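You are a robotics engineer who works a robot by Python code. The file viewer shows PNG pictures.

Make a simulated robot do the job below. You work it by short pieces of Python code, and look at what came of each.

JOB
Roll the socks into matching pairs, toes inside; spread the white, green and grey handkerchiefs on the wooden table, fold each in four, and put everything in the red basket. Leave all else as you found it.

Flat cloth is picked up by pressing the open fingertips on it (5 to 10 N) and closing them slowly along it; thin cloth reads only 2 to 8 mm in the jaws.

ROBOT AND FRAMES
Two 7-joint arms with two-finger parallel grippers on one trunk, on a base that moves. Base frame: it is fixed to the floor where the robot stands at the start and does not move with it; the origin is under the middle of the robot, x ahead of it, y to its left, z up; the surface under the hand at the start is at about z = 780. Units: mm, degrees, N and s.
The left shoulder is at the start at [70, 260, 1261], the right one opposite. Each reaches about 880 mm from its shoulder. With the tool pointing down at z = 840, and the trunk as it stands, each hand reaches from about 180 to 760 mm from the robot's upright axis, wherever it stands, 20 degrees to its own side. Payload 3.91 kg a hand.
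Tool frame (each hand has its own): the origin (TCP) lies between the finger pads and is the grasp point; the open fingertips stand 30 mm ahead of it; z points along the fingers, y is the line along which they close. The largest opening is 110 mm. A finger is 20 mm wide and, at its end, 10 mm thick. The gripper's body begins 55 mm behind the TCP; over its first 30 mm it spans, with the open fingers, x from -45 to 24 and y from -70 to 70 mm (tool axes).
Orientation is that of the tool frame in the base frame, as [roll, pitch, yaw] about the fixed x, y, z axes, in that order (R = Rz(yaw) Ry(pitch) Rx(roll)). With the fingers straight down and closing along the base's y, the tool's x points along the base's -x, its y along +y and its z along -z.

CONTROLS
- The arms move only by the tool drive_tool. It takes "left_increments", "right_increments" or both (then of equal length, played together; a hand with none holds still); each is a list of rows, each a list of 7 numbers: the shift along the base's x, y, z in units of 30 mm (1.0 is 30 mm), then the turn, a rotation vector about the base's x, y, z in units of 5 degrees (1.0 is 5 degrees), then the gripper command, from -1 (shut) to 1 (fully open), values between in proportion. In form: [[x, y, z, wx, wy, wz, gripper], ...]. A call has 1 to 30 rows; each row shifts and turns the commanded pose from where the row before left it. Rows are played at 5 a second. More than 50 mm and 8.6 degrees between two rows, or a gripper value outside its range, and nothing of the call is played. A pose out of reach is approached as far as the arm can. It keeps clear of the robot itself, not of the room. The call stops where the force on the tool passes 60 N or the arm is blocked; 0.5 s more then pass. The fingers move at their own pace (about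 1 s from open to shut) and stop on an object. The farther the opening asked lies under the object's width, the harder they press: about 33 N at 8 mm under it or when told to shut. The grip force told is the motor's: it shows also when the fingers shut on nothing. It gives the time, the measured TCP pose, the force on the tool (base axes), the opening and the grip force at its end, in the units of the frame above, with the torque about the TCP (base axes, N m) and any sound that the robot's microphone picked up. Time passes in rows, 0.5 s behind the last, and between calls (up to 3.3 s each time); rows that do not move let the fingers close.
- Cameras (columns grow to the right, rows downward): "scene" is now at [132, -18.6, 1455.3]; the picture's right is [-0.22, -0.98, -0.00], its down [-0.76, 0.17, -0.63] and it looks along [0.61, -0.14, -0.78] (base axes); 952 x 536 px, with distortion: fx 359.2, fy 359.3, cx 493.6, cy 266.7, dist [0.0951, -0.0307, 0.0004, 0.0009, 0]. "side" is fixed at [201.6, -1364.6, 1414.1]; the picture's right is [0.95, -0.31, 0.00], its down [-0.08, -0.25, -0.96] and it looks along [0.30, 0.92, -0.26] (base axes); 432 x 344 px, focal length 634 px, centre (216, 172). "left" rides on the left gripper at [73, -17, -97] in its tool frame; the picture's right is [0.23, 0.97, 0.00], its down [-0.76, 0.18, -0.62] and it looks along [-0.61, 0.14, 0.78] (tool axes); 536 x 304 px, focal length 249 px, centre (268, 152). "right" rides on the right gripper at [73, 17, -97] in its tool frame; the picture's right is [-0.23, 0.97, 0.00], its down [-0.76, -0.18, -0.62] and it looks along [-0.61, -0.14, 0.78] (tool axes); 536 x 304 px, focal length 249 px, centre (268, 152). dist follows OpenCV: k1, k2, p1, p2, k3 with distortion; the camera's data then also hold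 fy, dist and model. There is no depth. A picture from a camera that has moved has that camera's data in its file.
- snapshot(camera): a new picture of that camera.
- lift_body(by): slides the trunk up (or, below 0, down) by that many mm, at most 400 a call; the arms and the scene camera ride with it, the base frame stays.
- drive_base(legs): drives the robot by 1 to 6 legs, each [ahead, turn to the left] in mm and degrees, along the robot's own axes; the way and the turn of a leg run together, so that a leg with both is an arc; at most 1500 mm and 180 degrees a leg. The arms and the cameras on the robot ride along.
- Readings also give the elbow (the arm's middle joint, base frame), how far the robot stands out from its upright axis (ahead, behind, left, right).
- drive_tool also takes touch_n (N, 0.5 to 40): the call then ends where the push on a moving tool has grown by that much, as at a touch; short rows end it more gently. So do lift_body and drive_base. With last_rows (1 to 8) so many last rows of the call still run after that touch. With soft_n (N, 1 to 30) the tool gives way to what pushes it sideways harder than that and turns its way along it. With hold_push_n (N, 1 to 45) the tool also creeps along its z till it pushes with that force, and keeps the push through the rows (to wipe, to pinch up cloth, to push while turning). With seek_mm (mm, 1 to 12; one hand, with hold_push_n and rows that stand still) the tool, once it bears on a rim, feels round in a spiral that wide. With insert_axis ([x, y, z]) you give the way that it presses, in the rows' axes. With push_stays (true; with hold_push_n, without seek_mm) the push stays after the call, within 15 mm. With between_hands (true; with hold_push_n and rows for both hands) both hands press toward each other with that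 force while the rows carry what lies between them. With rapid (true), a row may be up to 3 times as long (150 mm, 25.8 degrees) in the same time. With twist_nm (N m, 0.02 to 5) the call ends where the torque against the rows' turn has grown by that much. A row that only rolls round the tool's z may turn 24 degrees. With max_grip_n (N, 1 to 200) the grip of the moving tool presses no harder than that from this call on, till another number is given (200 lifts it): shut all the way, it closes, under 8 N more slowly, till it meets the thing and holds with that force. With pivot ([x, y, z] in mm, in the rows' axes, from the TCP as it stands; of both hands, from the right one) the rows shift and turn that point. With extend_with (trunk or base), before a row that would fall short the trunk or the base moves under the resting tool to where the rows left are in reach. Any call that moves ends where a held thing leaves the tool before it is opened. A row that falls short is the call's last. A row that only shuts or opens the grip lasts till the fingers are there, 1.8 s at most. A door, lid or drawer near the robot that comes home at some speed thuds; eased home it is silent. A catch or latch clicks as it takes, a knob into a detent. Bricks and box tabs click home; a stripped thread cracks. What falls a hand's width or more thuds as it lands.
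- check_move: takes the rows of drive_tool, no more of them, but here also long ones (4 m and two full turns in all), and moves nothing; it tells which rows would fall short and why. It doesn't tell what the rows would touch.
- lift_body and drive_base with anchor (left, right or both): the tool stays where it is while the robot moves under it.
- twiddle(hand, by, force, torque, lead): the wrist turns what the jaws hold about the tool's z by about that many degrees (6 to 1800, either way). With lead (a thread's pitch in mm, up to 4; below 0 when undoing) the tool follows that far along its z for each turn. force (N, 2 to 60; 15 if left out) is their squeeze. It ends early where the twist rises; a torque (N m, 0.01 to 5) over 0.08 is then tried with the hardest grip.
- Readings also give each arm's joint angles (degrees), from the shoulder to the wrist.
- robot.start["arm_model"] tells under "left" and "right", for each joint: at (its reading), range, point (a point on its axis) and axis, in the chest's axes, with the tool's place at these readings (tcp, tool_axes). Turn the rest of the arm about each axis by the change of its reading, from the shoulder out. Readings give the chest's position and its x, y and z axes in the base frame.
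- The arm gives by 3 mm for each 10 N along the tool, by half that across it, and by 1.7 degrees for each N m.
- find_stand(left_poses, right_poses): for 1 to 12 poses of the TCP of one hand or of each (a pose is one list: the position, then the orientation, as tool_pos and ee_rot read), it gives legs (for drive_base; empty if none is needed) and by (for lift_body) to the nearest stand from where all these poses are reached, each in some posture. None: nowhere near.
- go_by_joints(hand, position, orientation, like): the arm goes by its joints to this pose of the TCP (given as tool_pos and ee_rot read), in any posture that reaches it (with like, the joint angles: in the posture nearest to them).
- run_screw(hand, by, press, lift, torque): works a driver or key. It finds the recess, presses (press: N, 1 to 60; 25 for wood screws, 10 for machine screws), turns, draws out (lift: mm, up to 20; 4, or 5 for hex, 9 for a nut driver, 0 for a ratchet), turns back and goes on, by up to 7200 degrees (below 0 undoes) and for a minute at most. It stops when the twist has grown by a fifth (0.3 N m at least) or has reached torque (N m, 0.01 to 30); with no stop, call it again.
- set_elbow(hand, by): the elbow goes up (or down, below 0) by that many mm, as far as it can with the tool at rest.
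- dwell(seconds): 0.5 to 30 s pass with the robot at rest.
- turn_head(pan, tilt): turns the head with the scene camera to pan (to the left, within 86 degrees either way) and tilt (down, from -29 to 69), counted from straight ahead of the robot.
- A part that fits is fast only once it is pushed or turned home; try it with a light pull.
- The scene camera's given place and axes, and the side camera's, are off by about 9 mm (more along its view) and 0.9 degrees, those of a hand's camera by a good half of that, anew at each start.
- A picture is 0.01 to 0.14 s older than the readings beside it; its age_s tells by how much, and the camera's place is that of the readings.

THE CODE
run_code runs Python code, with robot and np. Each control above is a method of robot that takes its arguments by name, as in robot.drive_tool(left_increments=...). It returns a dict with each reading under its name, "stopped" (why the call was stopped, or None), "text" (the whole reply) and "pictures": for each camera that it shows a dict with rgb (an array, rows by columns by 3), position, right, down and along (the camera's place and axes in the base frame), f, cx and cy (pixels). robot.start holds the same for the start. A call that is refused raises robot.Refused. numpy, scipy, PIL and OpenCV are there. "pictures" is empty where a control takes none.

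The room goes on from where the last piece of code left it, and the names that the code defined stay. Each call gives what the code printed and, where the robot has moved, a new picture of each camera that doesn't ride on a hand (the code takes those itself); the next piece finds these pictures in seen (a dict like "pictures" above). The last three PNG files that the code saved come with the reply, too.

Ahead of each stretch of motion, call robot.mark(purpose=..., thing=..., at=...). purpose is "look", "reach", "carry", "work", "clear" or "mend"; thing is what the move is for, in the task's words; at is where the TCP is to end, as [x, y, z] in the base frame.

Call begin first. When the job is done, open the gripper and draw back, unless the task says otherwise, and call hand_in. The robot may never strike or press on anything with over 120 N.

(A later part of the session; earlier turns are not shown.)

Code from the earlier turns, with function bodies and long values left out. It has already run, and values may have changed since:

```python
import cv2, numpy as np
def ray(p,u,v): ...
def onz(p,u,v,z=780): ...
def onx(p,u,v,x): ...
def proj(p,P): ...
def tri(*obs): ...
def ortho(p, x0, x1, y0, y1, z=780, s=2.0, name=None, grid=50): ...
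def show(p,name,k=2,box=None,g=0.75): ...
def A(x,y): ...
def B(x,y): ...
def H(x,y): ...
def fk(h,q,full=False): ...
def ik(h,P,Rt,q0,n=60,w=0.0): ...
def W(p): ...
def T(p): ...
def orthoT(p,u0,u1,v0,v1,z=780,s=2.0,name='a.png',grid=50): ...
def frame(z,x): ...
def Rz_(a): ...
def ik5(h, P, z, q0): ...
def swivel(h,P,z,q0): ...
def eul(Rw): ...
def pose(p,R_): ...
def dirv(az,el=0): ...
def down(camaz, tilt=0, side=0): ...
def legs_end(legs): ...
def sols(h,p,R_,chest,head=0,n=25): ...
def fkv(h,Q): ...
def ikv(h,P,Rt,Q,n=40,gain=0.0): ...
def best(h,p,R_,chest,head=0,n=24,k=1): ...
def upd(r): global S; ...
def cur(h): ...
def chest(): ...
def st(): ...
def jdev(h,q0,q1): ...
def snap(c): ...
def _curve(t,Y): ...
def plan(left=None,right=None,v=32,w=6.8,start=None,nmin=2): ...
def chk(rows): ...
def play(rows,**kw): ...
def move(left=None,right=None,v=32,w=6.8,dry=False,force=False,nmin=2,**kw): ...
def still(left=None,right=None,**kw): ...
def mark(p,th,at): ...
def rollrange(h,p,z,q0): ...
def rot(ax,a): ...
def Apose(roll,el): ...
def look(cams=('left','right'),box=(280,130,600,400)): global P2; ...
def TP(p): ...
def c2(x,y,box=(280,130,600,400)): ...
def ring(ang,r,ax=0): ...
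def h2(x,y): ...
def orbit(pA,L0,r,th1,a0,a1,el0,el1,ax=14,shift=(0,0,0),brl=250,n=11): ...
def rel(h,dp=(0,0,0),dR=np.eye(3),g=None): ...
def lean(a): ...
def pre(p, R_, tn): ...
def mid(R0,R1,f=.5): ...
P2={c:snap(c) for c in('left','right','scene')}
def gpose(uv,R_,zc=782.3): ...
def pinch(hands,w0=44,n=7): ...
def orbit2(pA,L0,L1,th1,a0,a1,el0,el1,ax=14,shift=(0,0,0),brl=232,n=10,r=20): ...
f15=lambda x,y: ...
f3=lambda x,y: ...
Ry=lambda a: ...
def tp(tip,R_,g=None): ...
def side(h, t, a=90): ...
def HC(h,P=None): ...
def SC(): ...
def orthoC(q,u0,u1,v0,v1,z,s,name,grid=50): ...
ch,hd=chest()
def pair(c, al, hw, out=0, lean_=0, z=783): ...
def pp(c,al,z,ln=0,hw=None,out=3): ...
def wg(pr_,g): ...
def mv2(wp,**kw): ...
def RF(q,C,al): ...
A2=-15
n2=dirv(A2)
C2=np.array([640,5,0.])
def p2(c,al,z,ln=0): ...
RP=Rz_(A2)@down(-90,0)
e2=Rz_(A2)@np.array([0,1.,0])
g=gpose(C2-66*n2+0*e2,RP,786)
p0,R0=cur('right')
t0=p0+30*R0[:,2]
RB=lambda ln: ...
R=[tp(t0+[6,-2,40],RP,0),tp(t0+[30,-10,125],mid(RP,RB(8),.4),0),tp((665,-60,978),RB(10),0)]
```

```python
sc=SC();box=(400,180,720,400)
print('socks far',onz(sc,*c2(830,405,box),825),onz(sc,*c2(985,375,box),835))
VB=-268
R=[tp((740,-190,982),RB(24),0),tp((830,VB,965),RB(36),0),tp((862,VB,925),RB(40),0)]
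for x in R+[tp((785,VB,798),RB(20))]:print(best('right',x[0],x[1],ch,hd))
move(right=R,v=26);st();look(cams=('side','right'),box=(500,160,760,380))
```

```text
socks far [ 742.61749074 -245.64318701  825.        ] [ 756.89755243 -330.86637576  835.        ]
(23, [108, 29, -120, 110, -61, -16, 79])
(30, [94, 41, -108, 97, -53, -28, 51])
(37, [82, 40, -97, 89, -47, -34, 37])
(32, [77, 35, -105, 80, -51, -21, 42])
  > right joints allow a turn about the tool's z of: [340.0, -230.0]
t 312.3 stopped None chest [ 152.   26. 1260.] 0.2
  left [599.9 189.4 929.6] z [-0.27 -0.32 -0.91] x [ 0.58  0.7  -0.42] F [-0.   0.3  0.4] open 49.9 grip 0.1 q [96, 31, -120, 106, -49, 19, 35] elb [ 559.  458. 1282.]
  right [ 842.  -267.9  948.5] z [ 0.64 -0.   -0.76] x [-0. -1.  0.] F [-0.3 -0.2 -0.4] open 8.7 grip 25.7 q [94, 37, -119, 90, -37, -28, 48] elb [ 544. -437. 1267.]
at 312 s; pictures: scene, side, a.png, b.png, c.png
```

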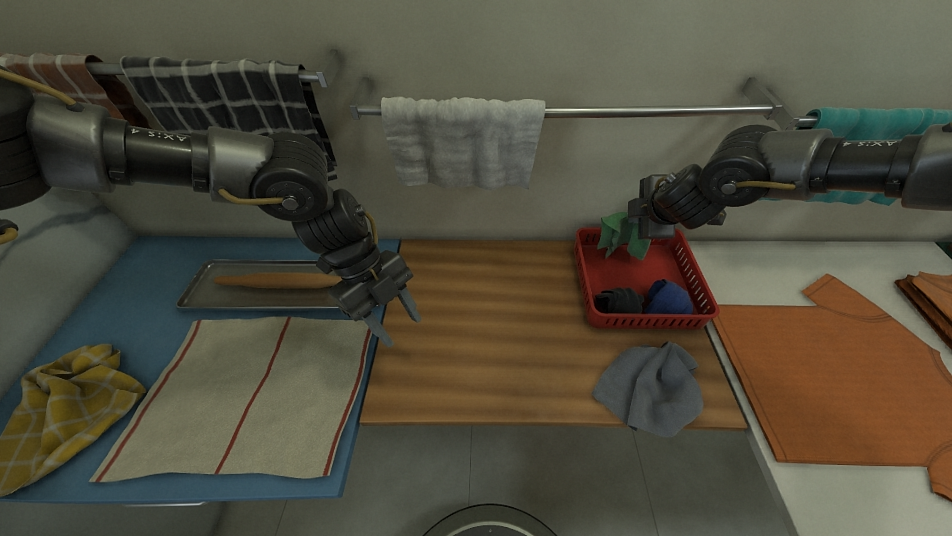

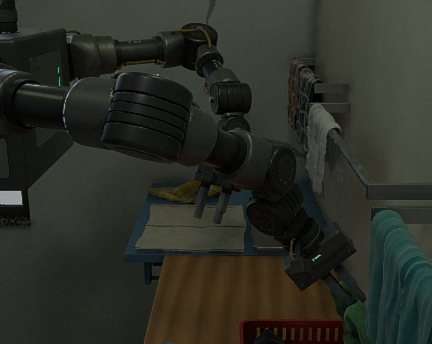

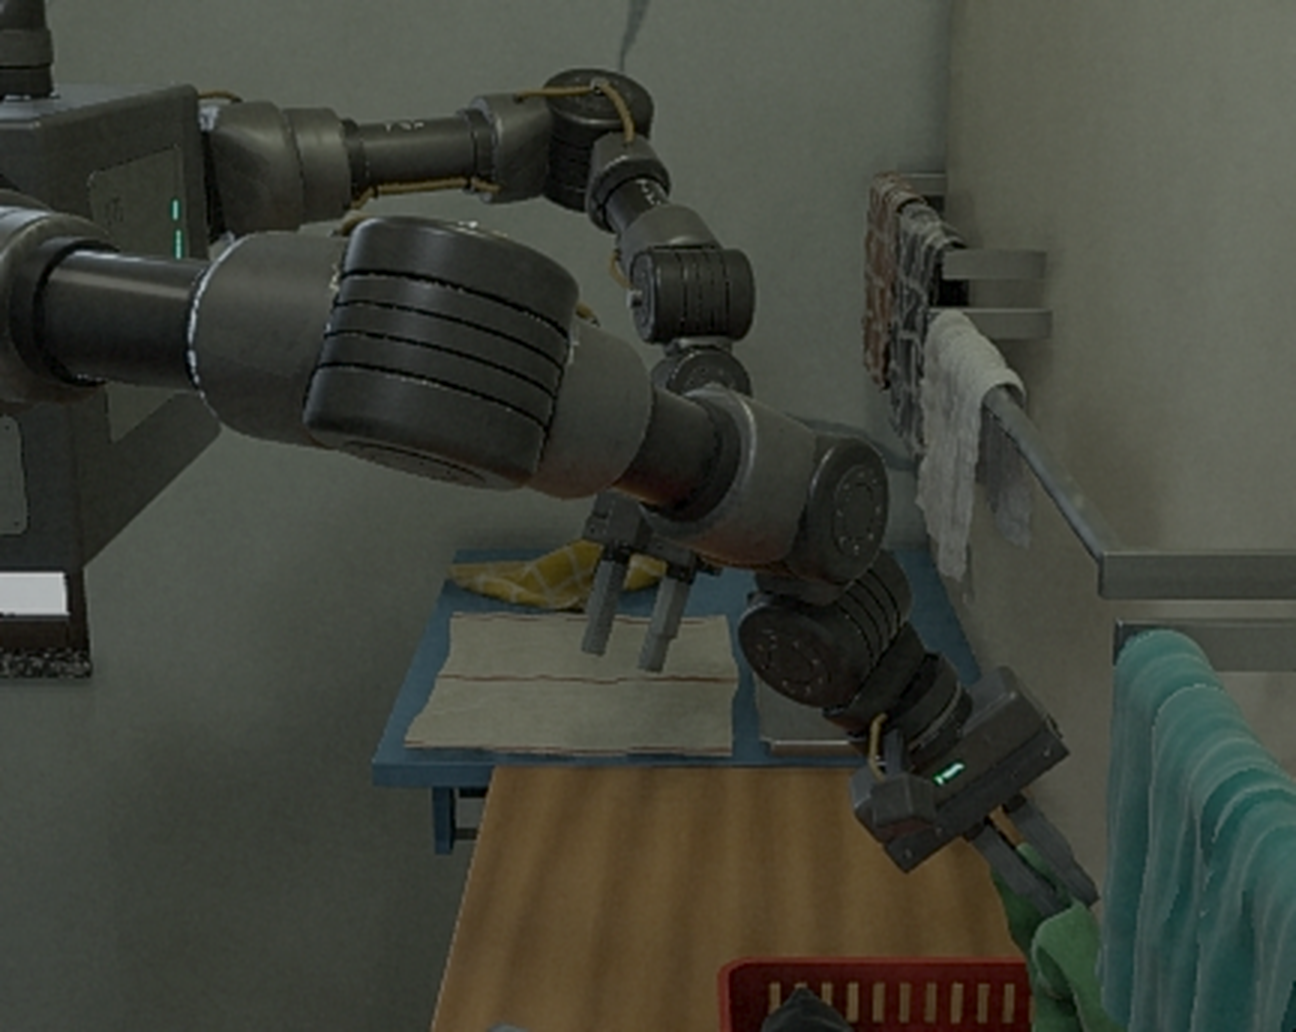

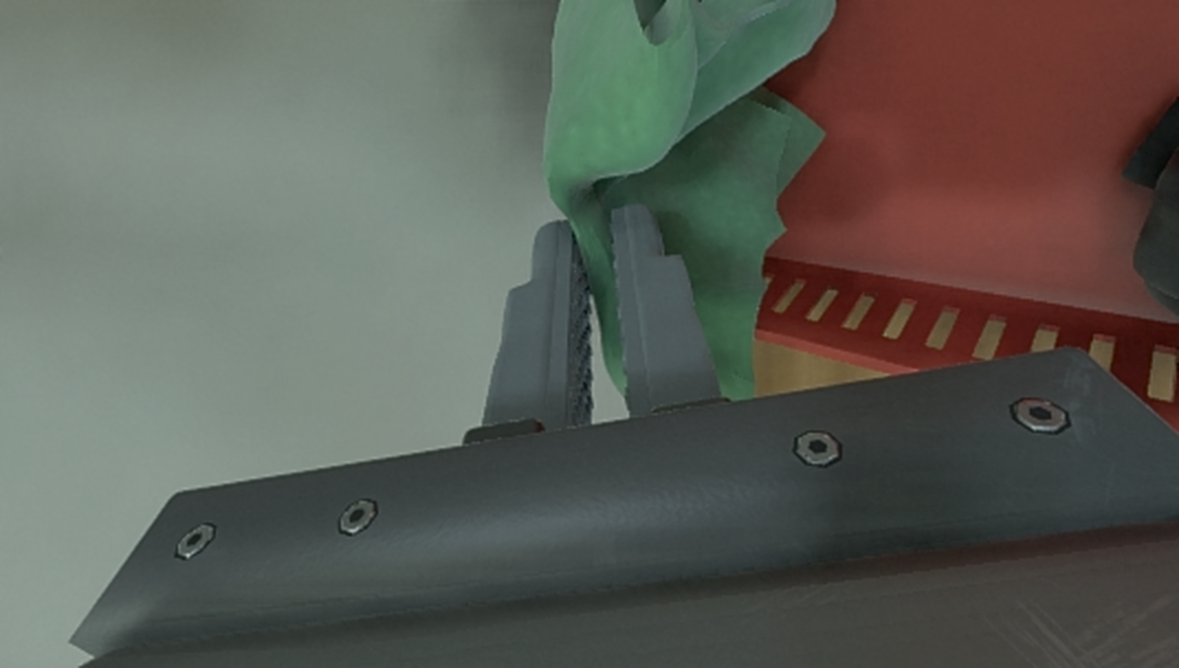

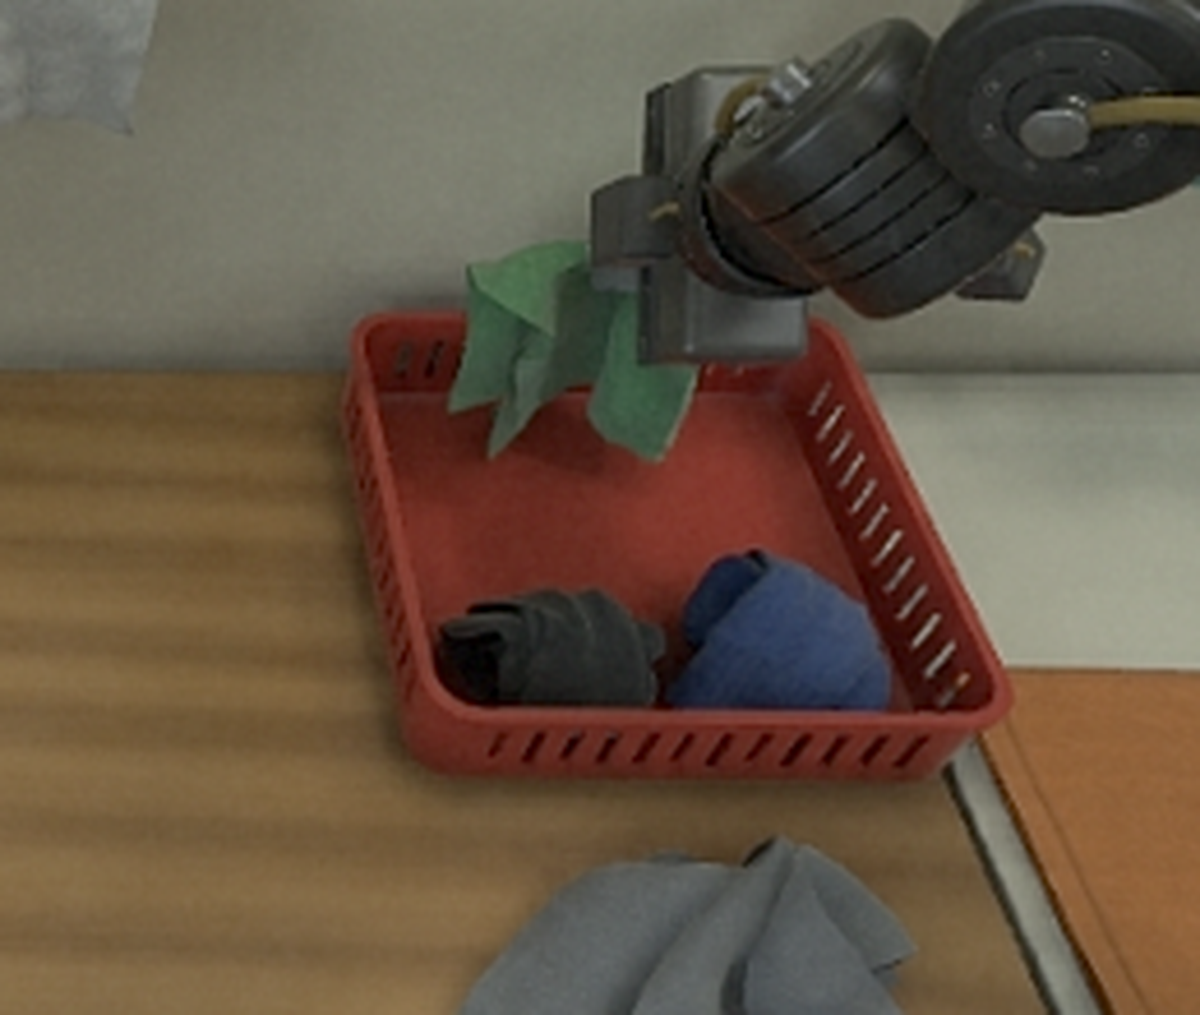

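```python
RB2=lambda ln,az=90:Ry(-ln)@down(az,0)
R=[tp((805,VB,960),RB2(25,-70),0),tp((778,VB,975),RB2(14,-20),0),tp((778,VB,975),RB2(14,35),0),tp((812,VB,960),RB2(26,78),0),tp((858,VB,925),RB2(38),0)]
for x in R+[tp((785,VB,798),RB2(20))]:print(best('right',x[0],x[1],ch,hd))
_=move(right=R+[tp((785,VB,798),RB2(20))],dry=True)
```

```text
(26, [100, 37, -114, 94, -58, -14, 35])
(23, [107, 34, -120, 91, -61, 1, -12])
(24, [107, 33, -122, 92, -60, 2, -67])
(27, [100, 37, -114, 93, -57, -15, -113])
(35, [91, 38, -111, 89, -43, -28, -135])
(35, [79, 34, -110, 81, -49, -19, -136])
rows 33 every row is in reach
at 313 s; pictures: scene, side
```

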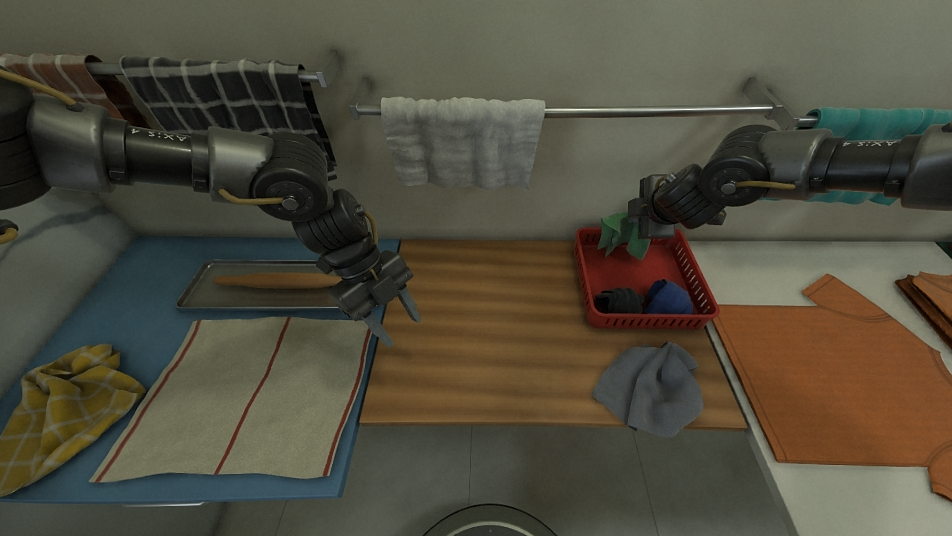

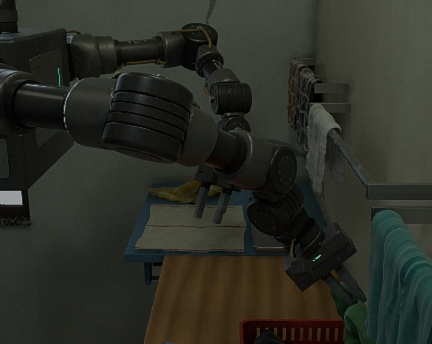

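```python
R=[tp((800,VB,955),RB2(25,-70),0),tp((766,VB,968),RB2(14,-20),0),tp((766,VB,968),RB2(14,35),0),tp((806,VB,958),RB2(26,78),0),tp((852,VB,925),RB2(36),0)]
mark('carry','green handkerchief',tp((785,VB,798),RB2(20))[0])
move(right=R,v=26,w=7.5);st();look(cams=('side','right'),box=(500,160,760,380))
```

```text
> right joints allow a turn about the tool's z of: [360.0, -50.0]
t 318.8 stopped None chest [ 152.   26. 1258.] 0.2
  left [599.9 189.3 929.6] z [-0.27 -0.32 -0.91] x [ 0.58  0.7  -0.42] F [0.  0.2 0.7] open 49.9 grip 0.1 q [96, 31, -119, 106, -49, 19, 35] elb [ 558.  459. 1282.]
  right [ 834.7 -268.8  949.1] z [ 0.59  0.   -0.81] x [-0.  1.  0.] F [-0.6 -0.3 -0.4] open 3.1 grip 7.2 q [98, 34, -125, 90, -38, -23, -128] elb [ 549. -426. 1288.]
at 319 s; pictures: scene, side, a.png, b.png, c.png
```

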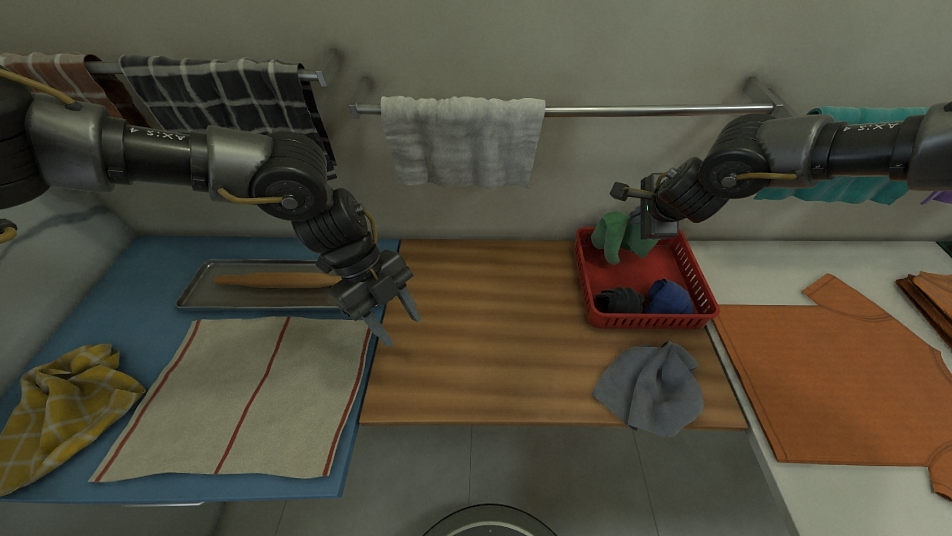

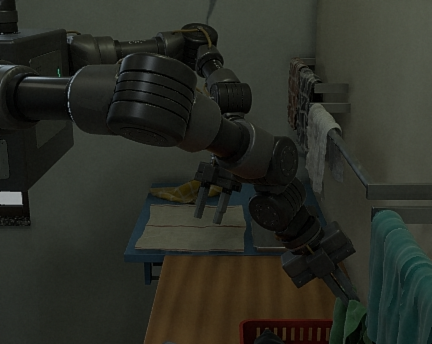

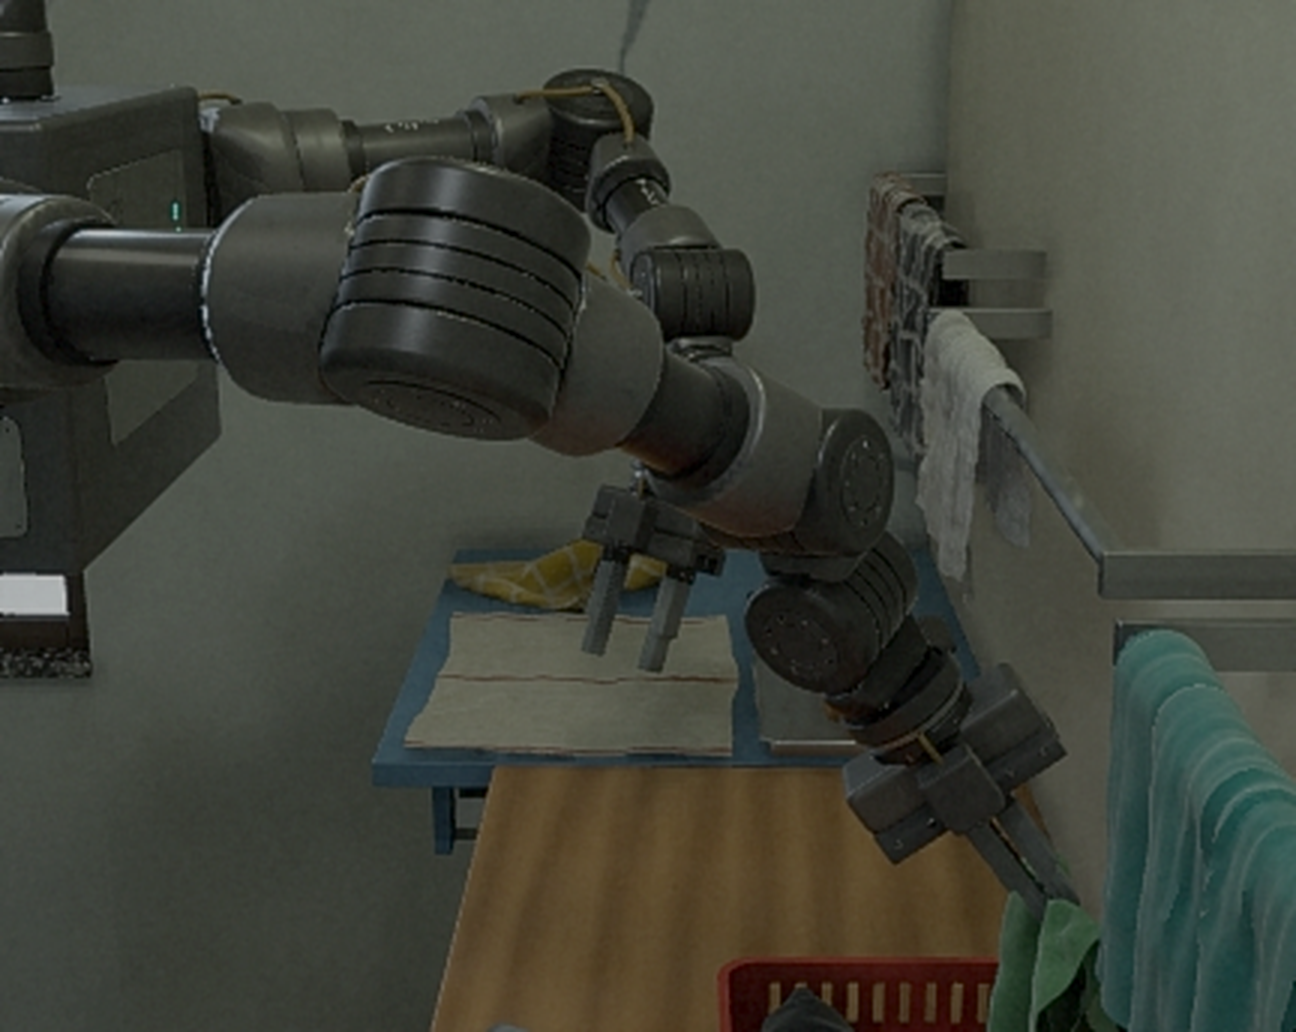

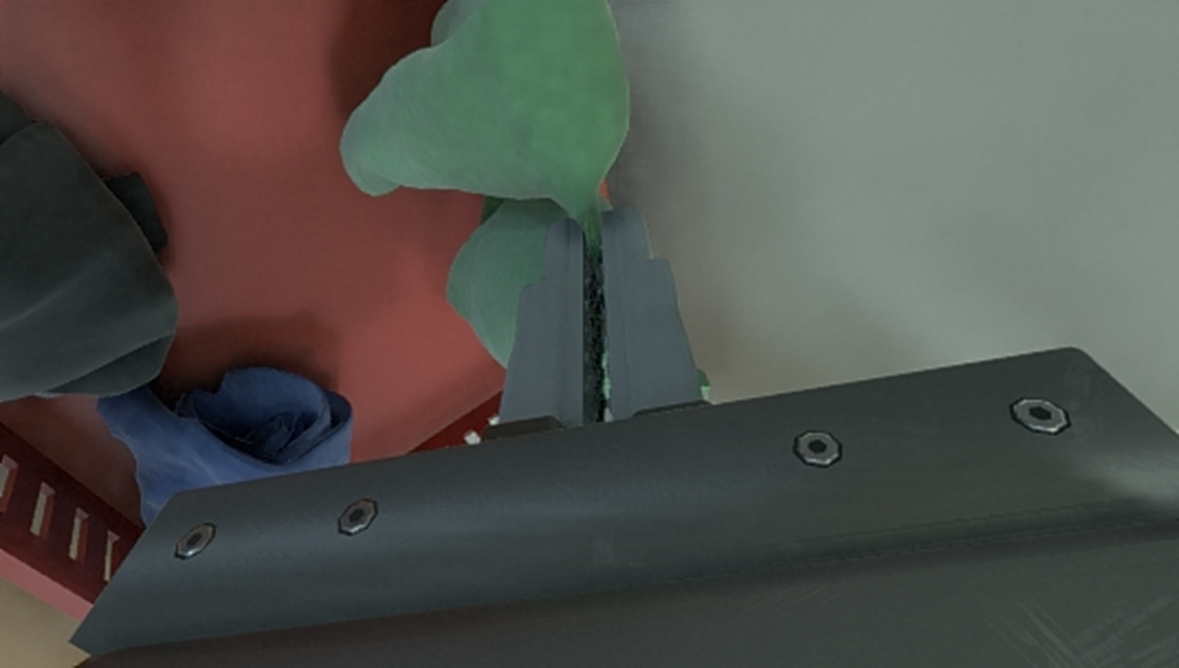

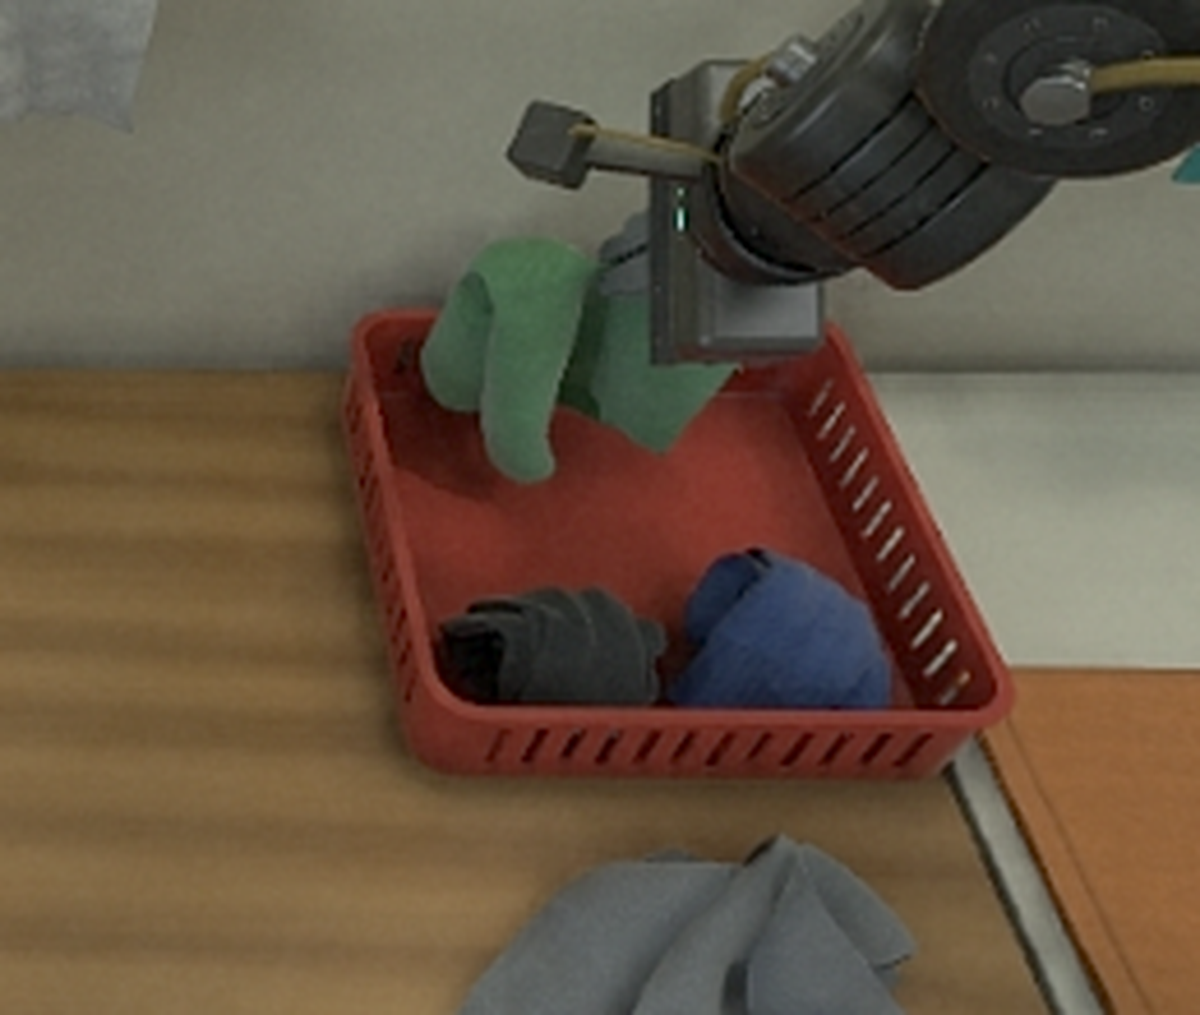

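```python
show(snap('scene'),'a.png',12,(575,195,675,280),g=0.6);show(snap('side'),'b.png',14,(315,280,385,344),g=0.5);show(snap('left'),'c.png',2.2)
```

```text
at 320 s; pictures: a.png, b.png, c.png
```

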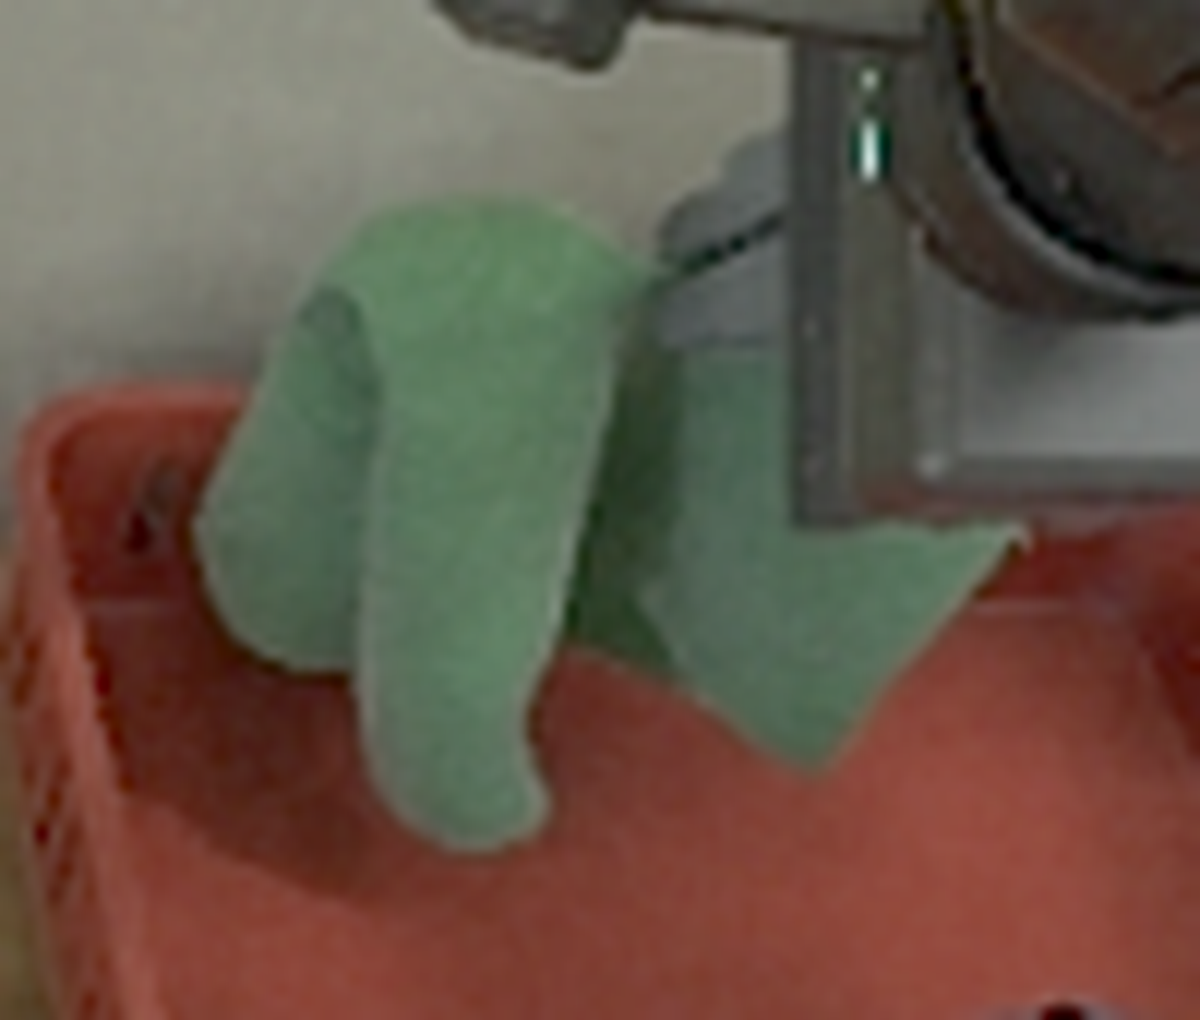

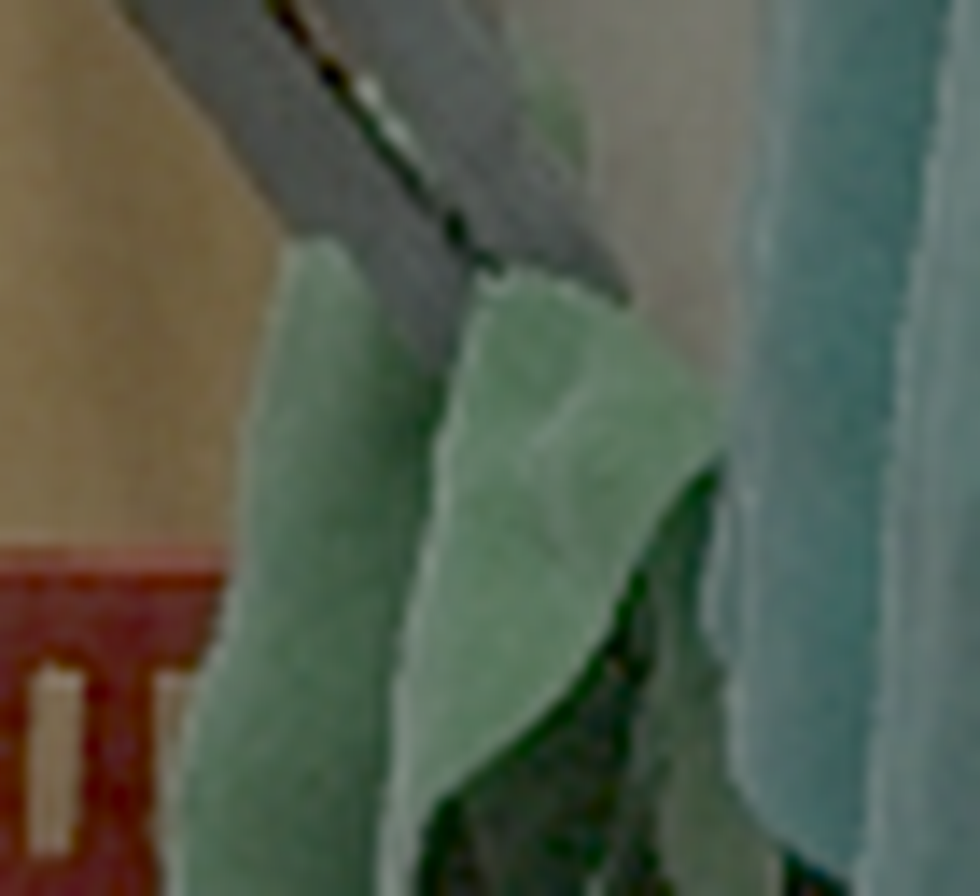

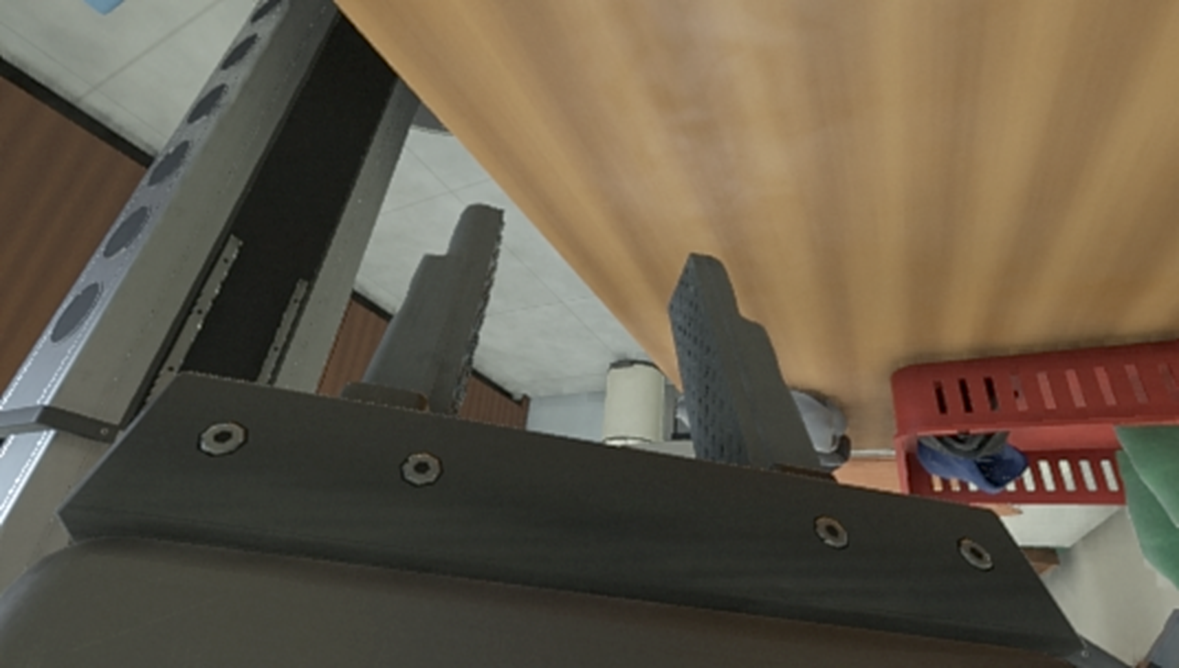

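```python
R=[tp((815,VB,975),RB2(30),0),tp((750,-215,1035),RB2(18),0),tp((725,-90,1030),RB2(12),0),tp((745,10,965),RB2(12),0)]
mark('mend','green handkerchief',R[-1][0])
move(right=R,v=28);st();look(box=(400,160,660,380));show(P2['side'],'b.png',7,(200,190,350,340),g=0.55)
```

```text
> right joints allow a turn about the tool's z of: [270.0, -90.0]
t 323.8 stopped None chest [ 153.   26. 1258.] 0.2
  left [600.1 189.5 929.6] z [-0.27 -0.32 -0.91] x [ 0.58  0.7  -0.42] F [0.  0.2 0.5] open 49.9 grip 0.1 q [96, 31, -119, 106, -49, 19, 35] elb [ 558.  459. 1282.]
  right [738.8  10.5 994.3] z [ 0.21 -0.   -0.98] x [-0.  1. -0.] F [-0.2 -0.2 -0.4] open 3.1 grip 6.6 q [104, -2, -117, 81, -64, 6, -96] elb [ 592. -191. 1337.]
at 324 s; pictures: scene, side, a.png, c.png, b.png
```

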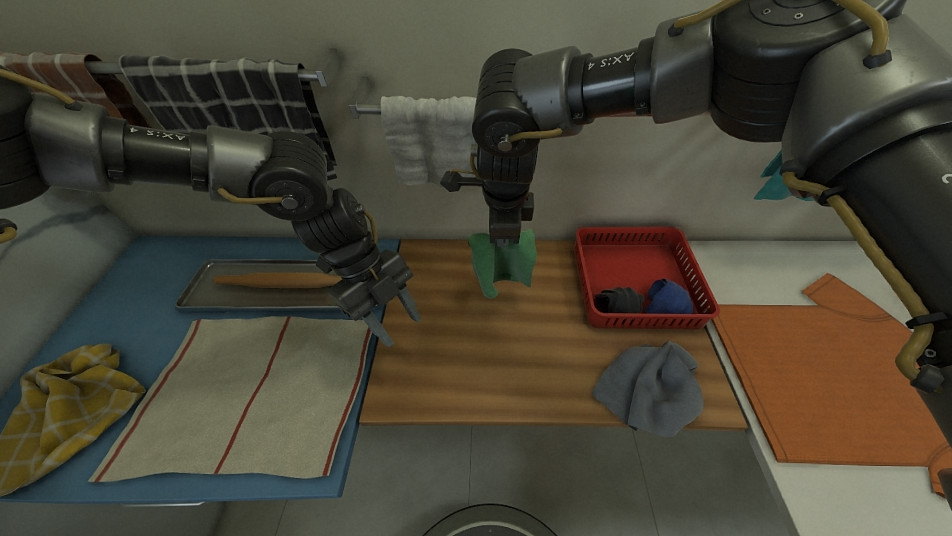

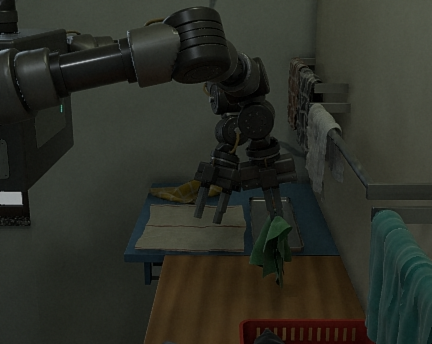

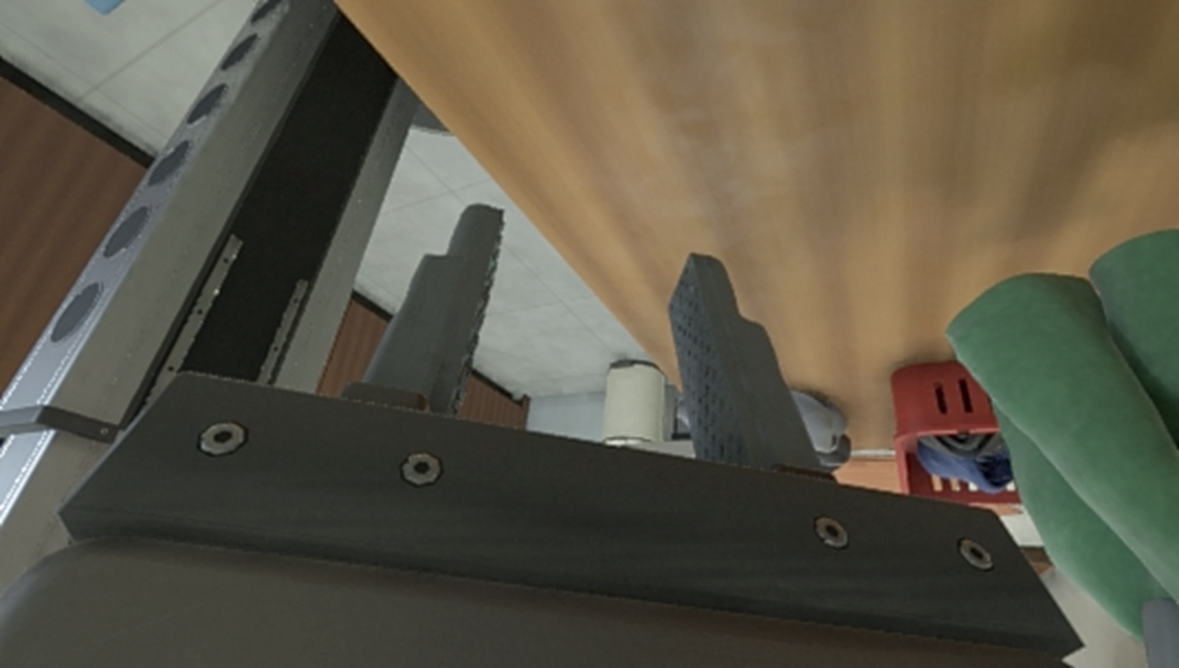

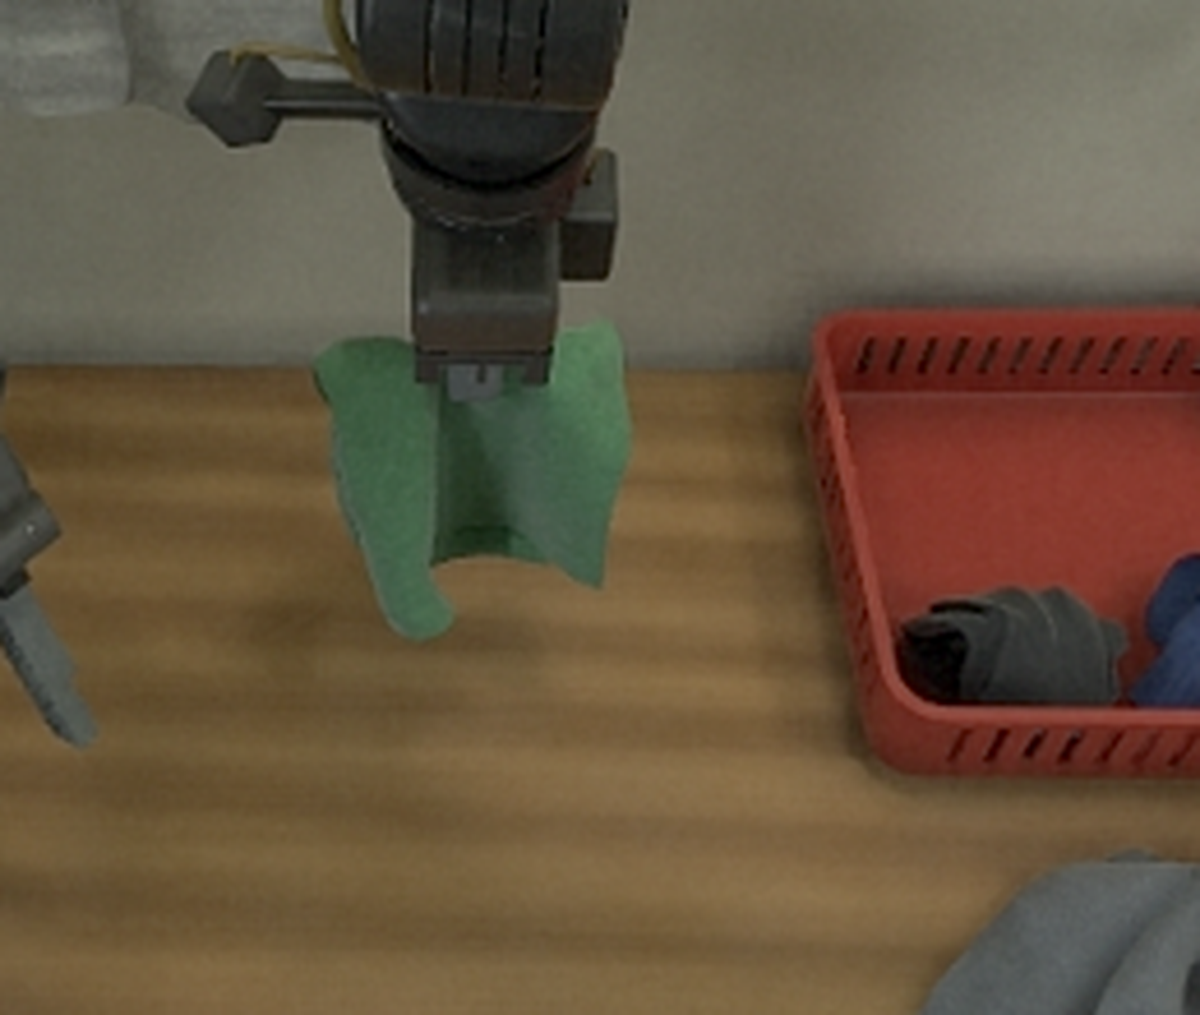

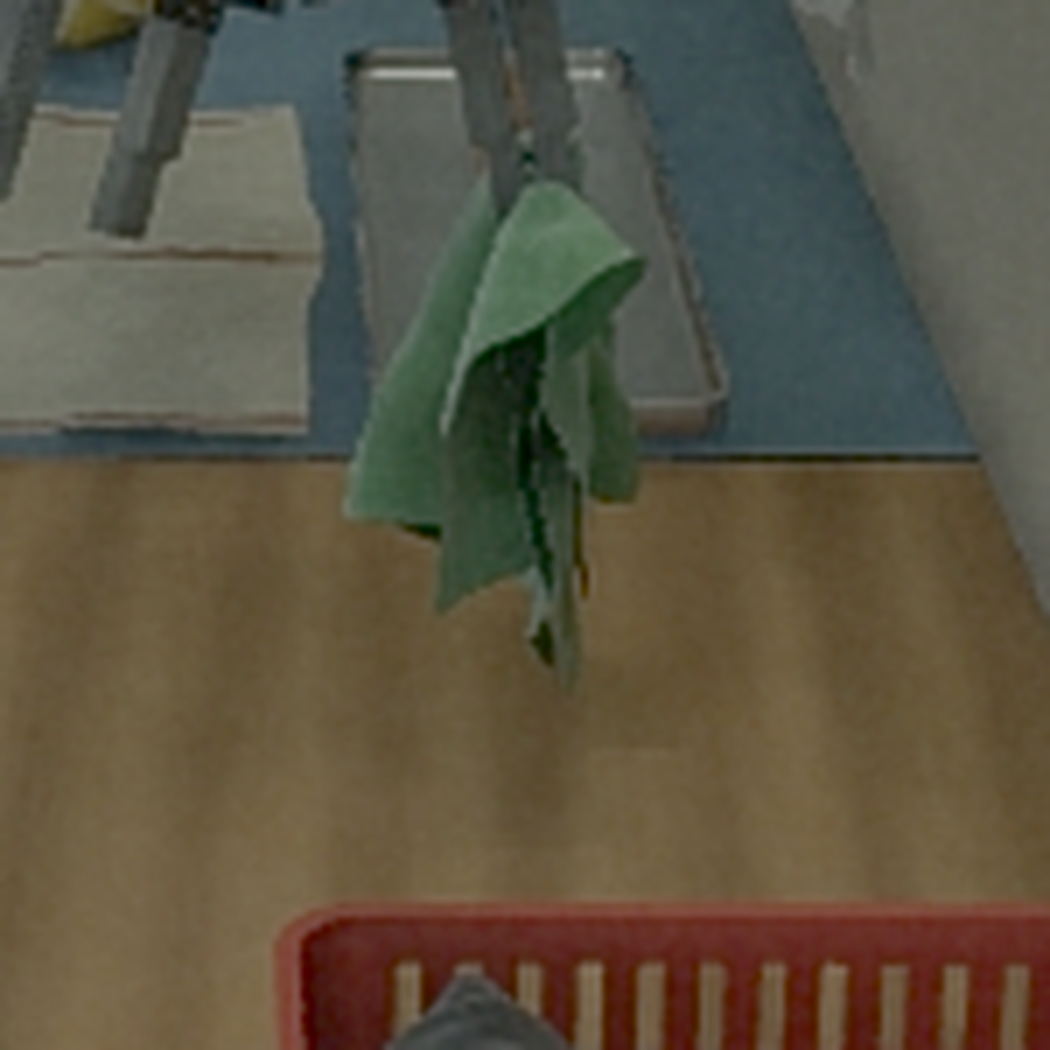

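```python
R=[tp((735,12,925),RB2(14),0),tp((695,24,893),RB2(17),0),tp((635,40,842),RB2(21),0),tp((580,48,797),RB2(25),0)]
mark('mend','green handkerchief',R[-1][0])
move(right=R,v=18);st();look(box=(400,240,620,420));show(P2['side'],'c.png',9,(160,250,290,335),g=0.55)
```

```text
> right joints allow a turn about the tool's z of: [230.0, -120.0]
t 327.4 stopped None chest [ 153.   26. 1259.] 0.2
  left [600.1 189.6 929.4] z [-0.27 -0.32 -0.91] x [ 0.58  0.7  -0.42] F [-0.   0.1  0.7] open 49.9 grip 0.0 q [96, 31, -119, 106, -49, 19, 35] elb [ 559.  458. 1282.]
  right [567.   48.5 824.5] z [ 0.42  0.   -0.91] x [0. 1. 0.] F [-0.3 -0.3  0.1] open 3.1 grip 7.4 q [82, -15, -125, 101, -72, -36, -60] elb [ 576. -110. 1194.]
at 327 s; pictures: scene, side, a.png, b.png, c.png
```

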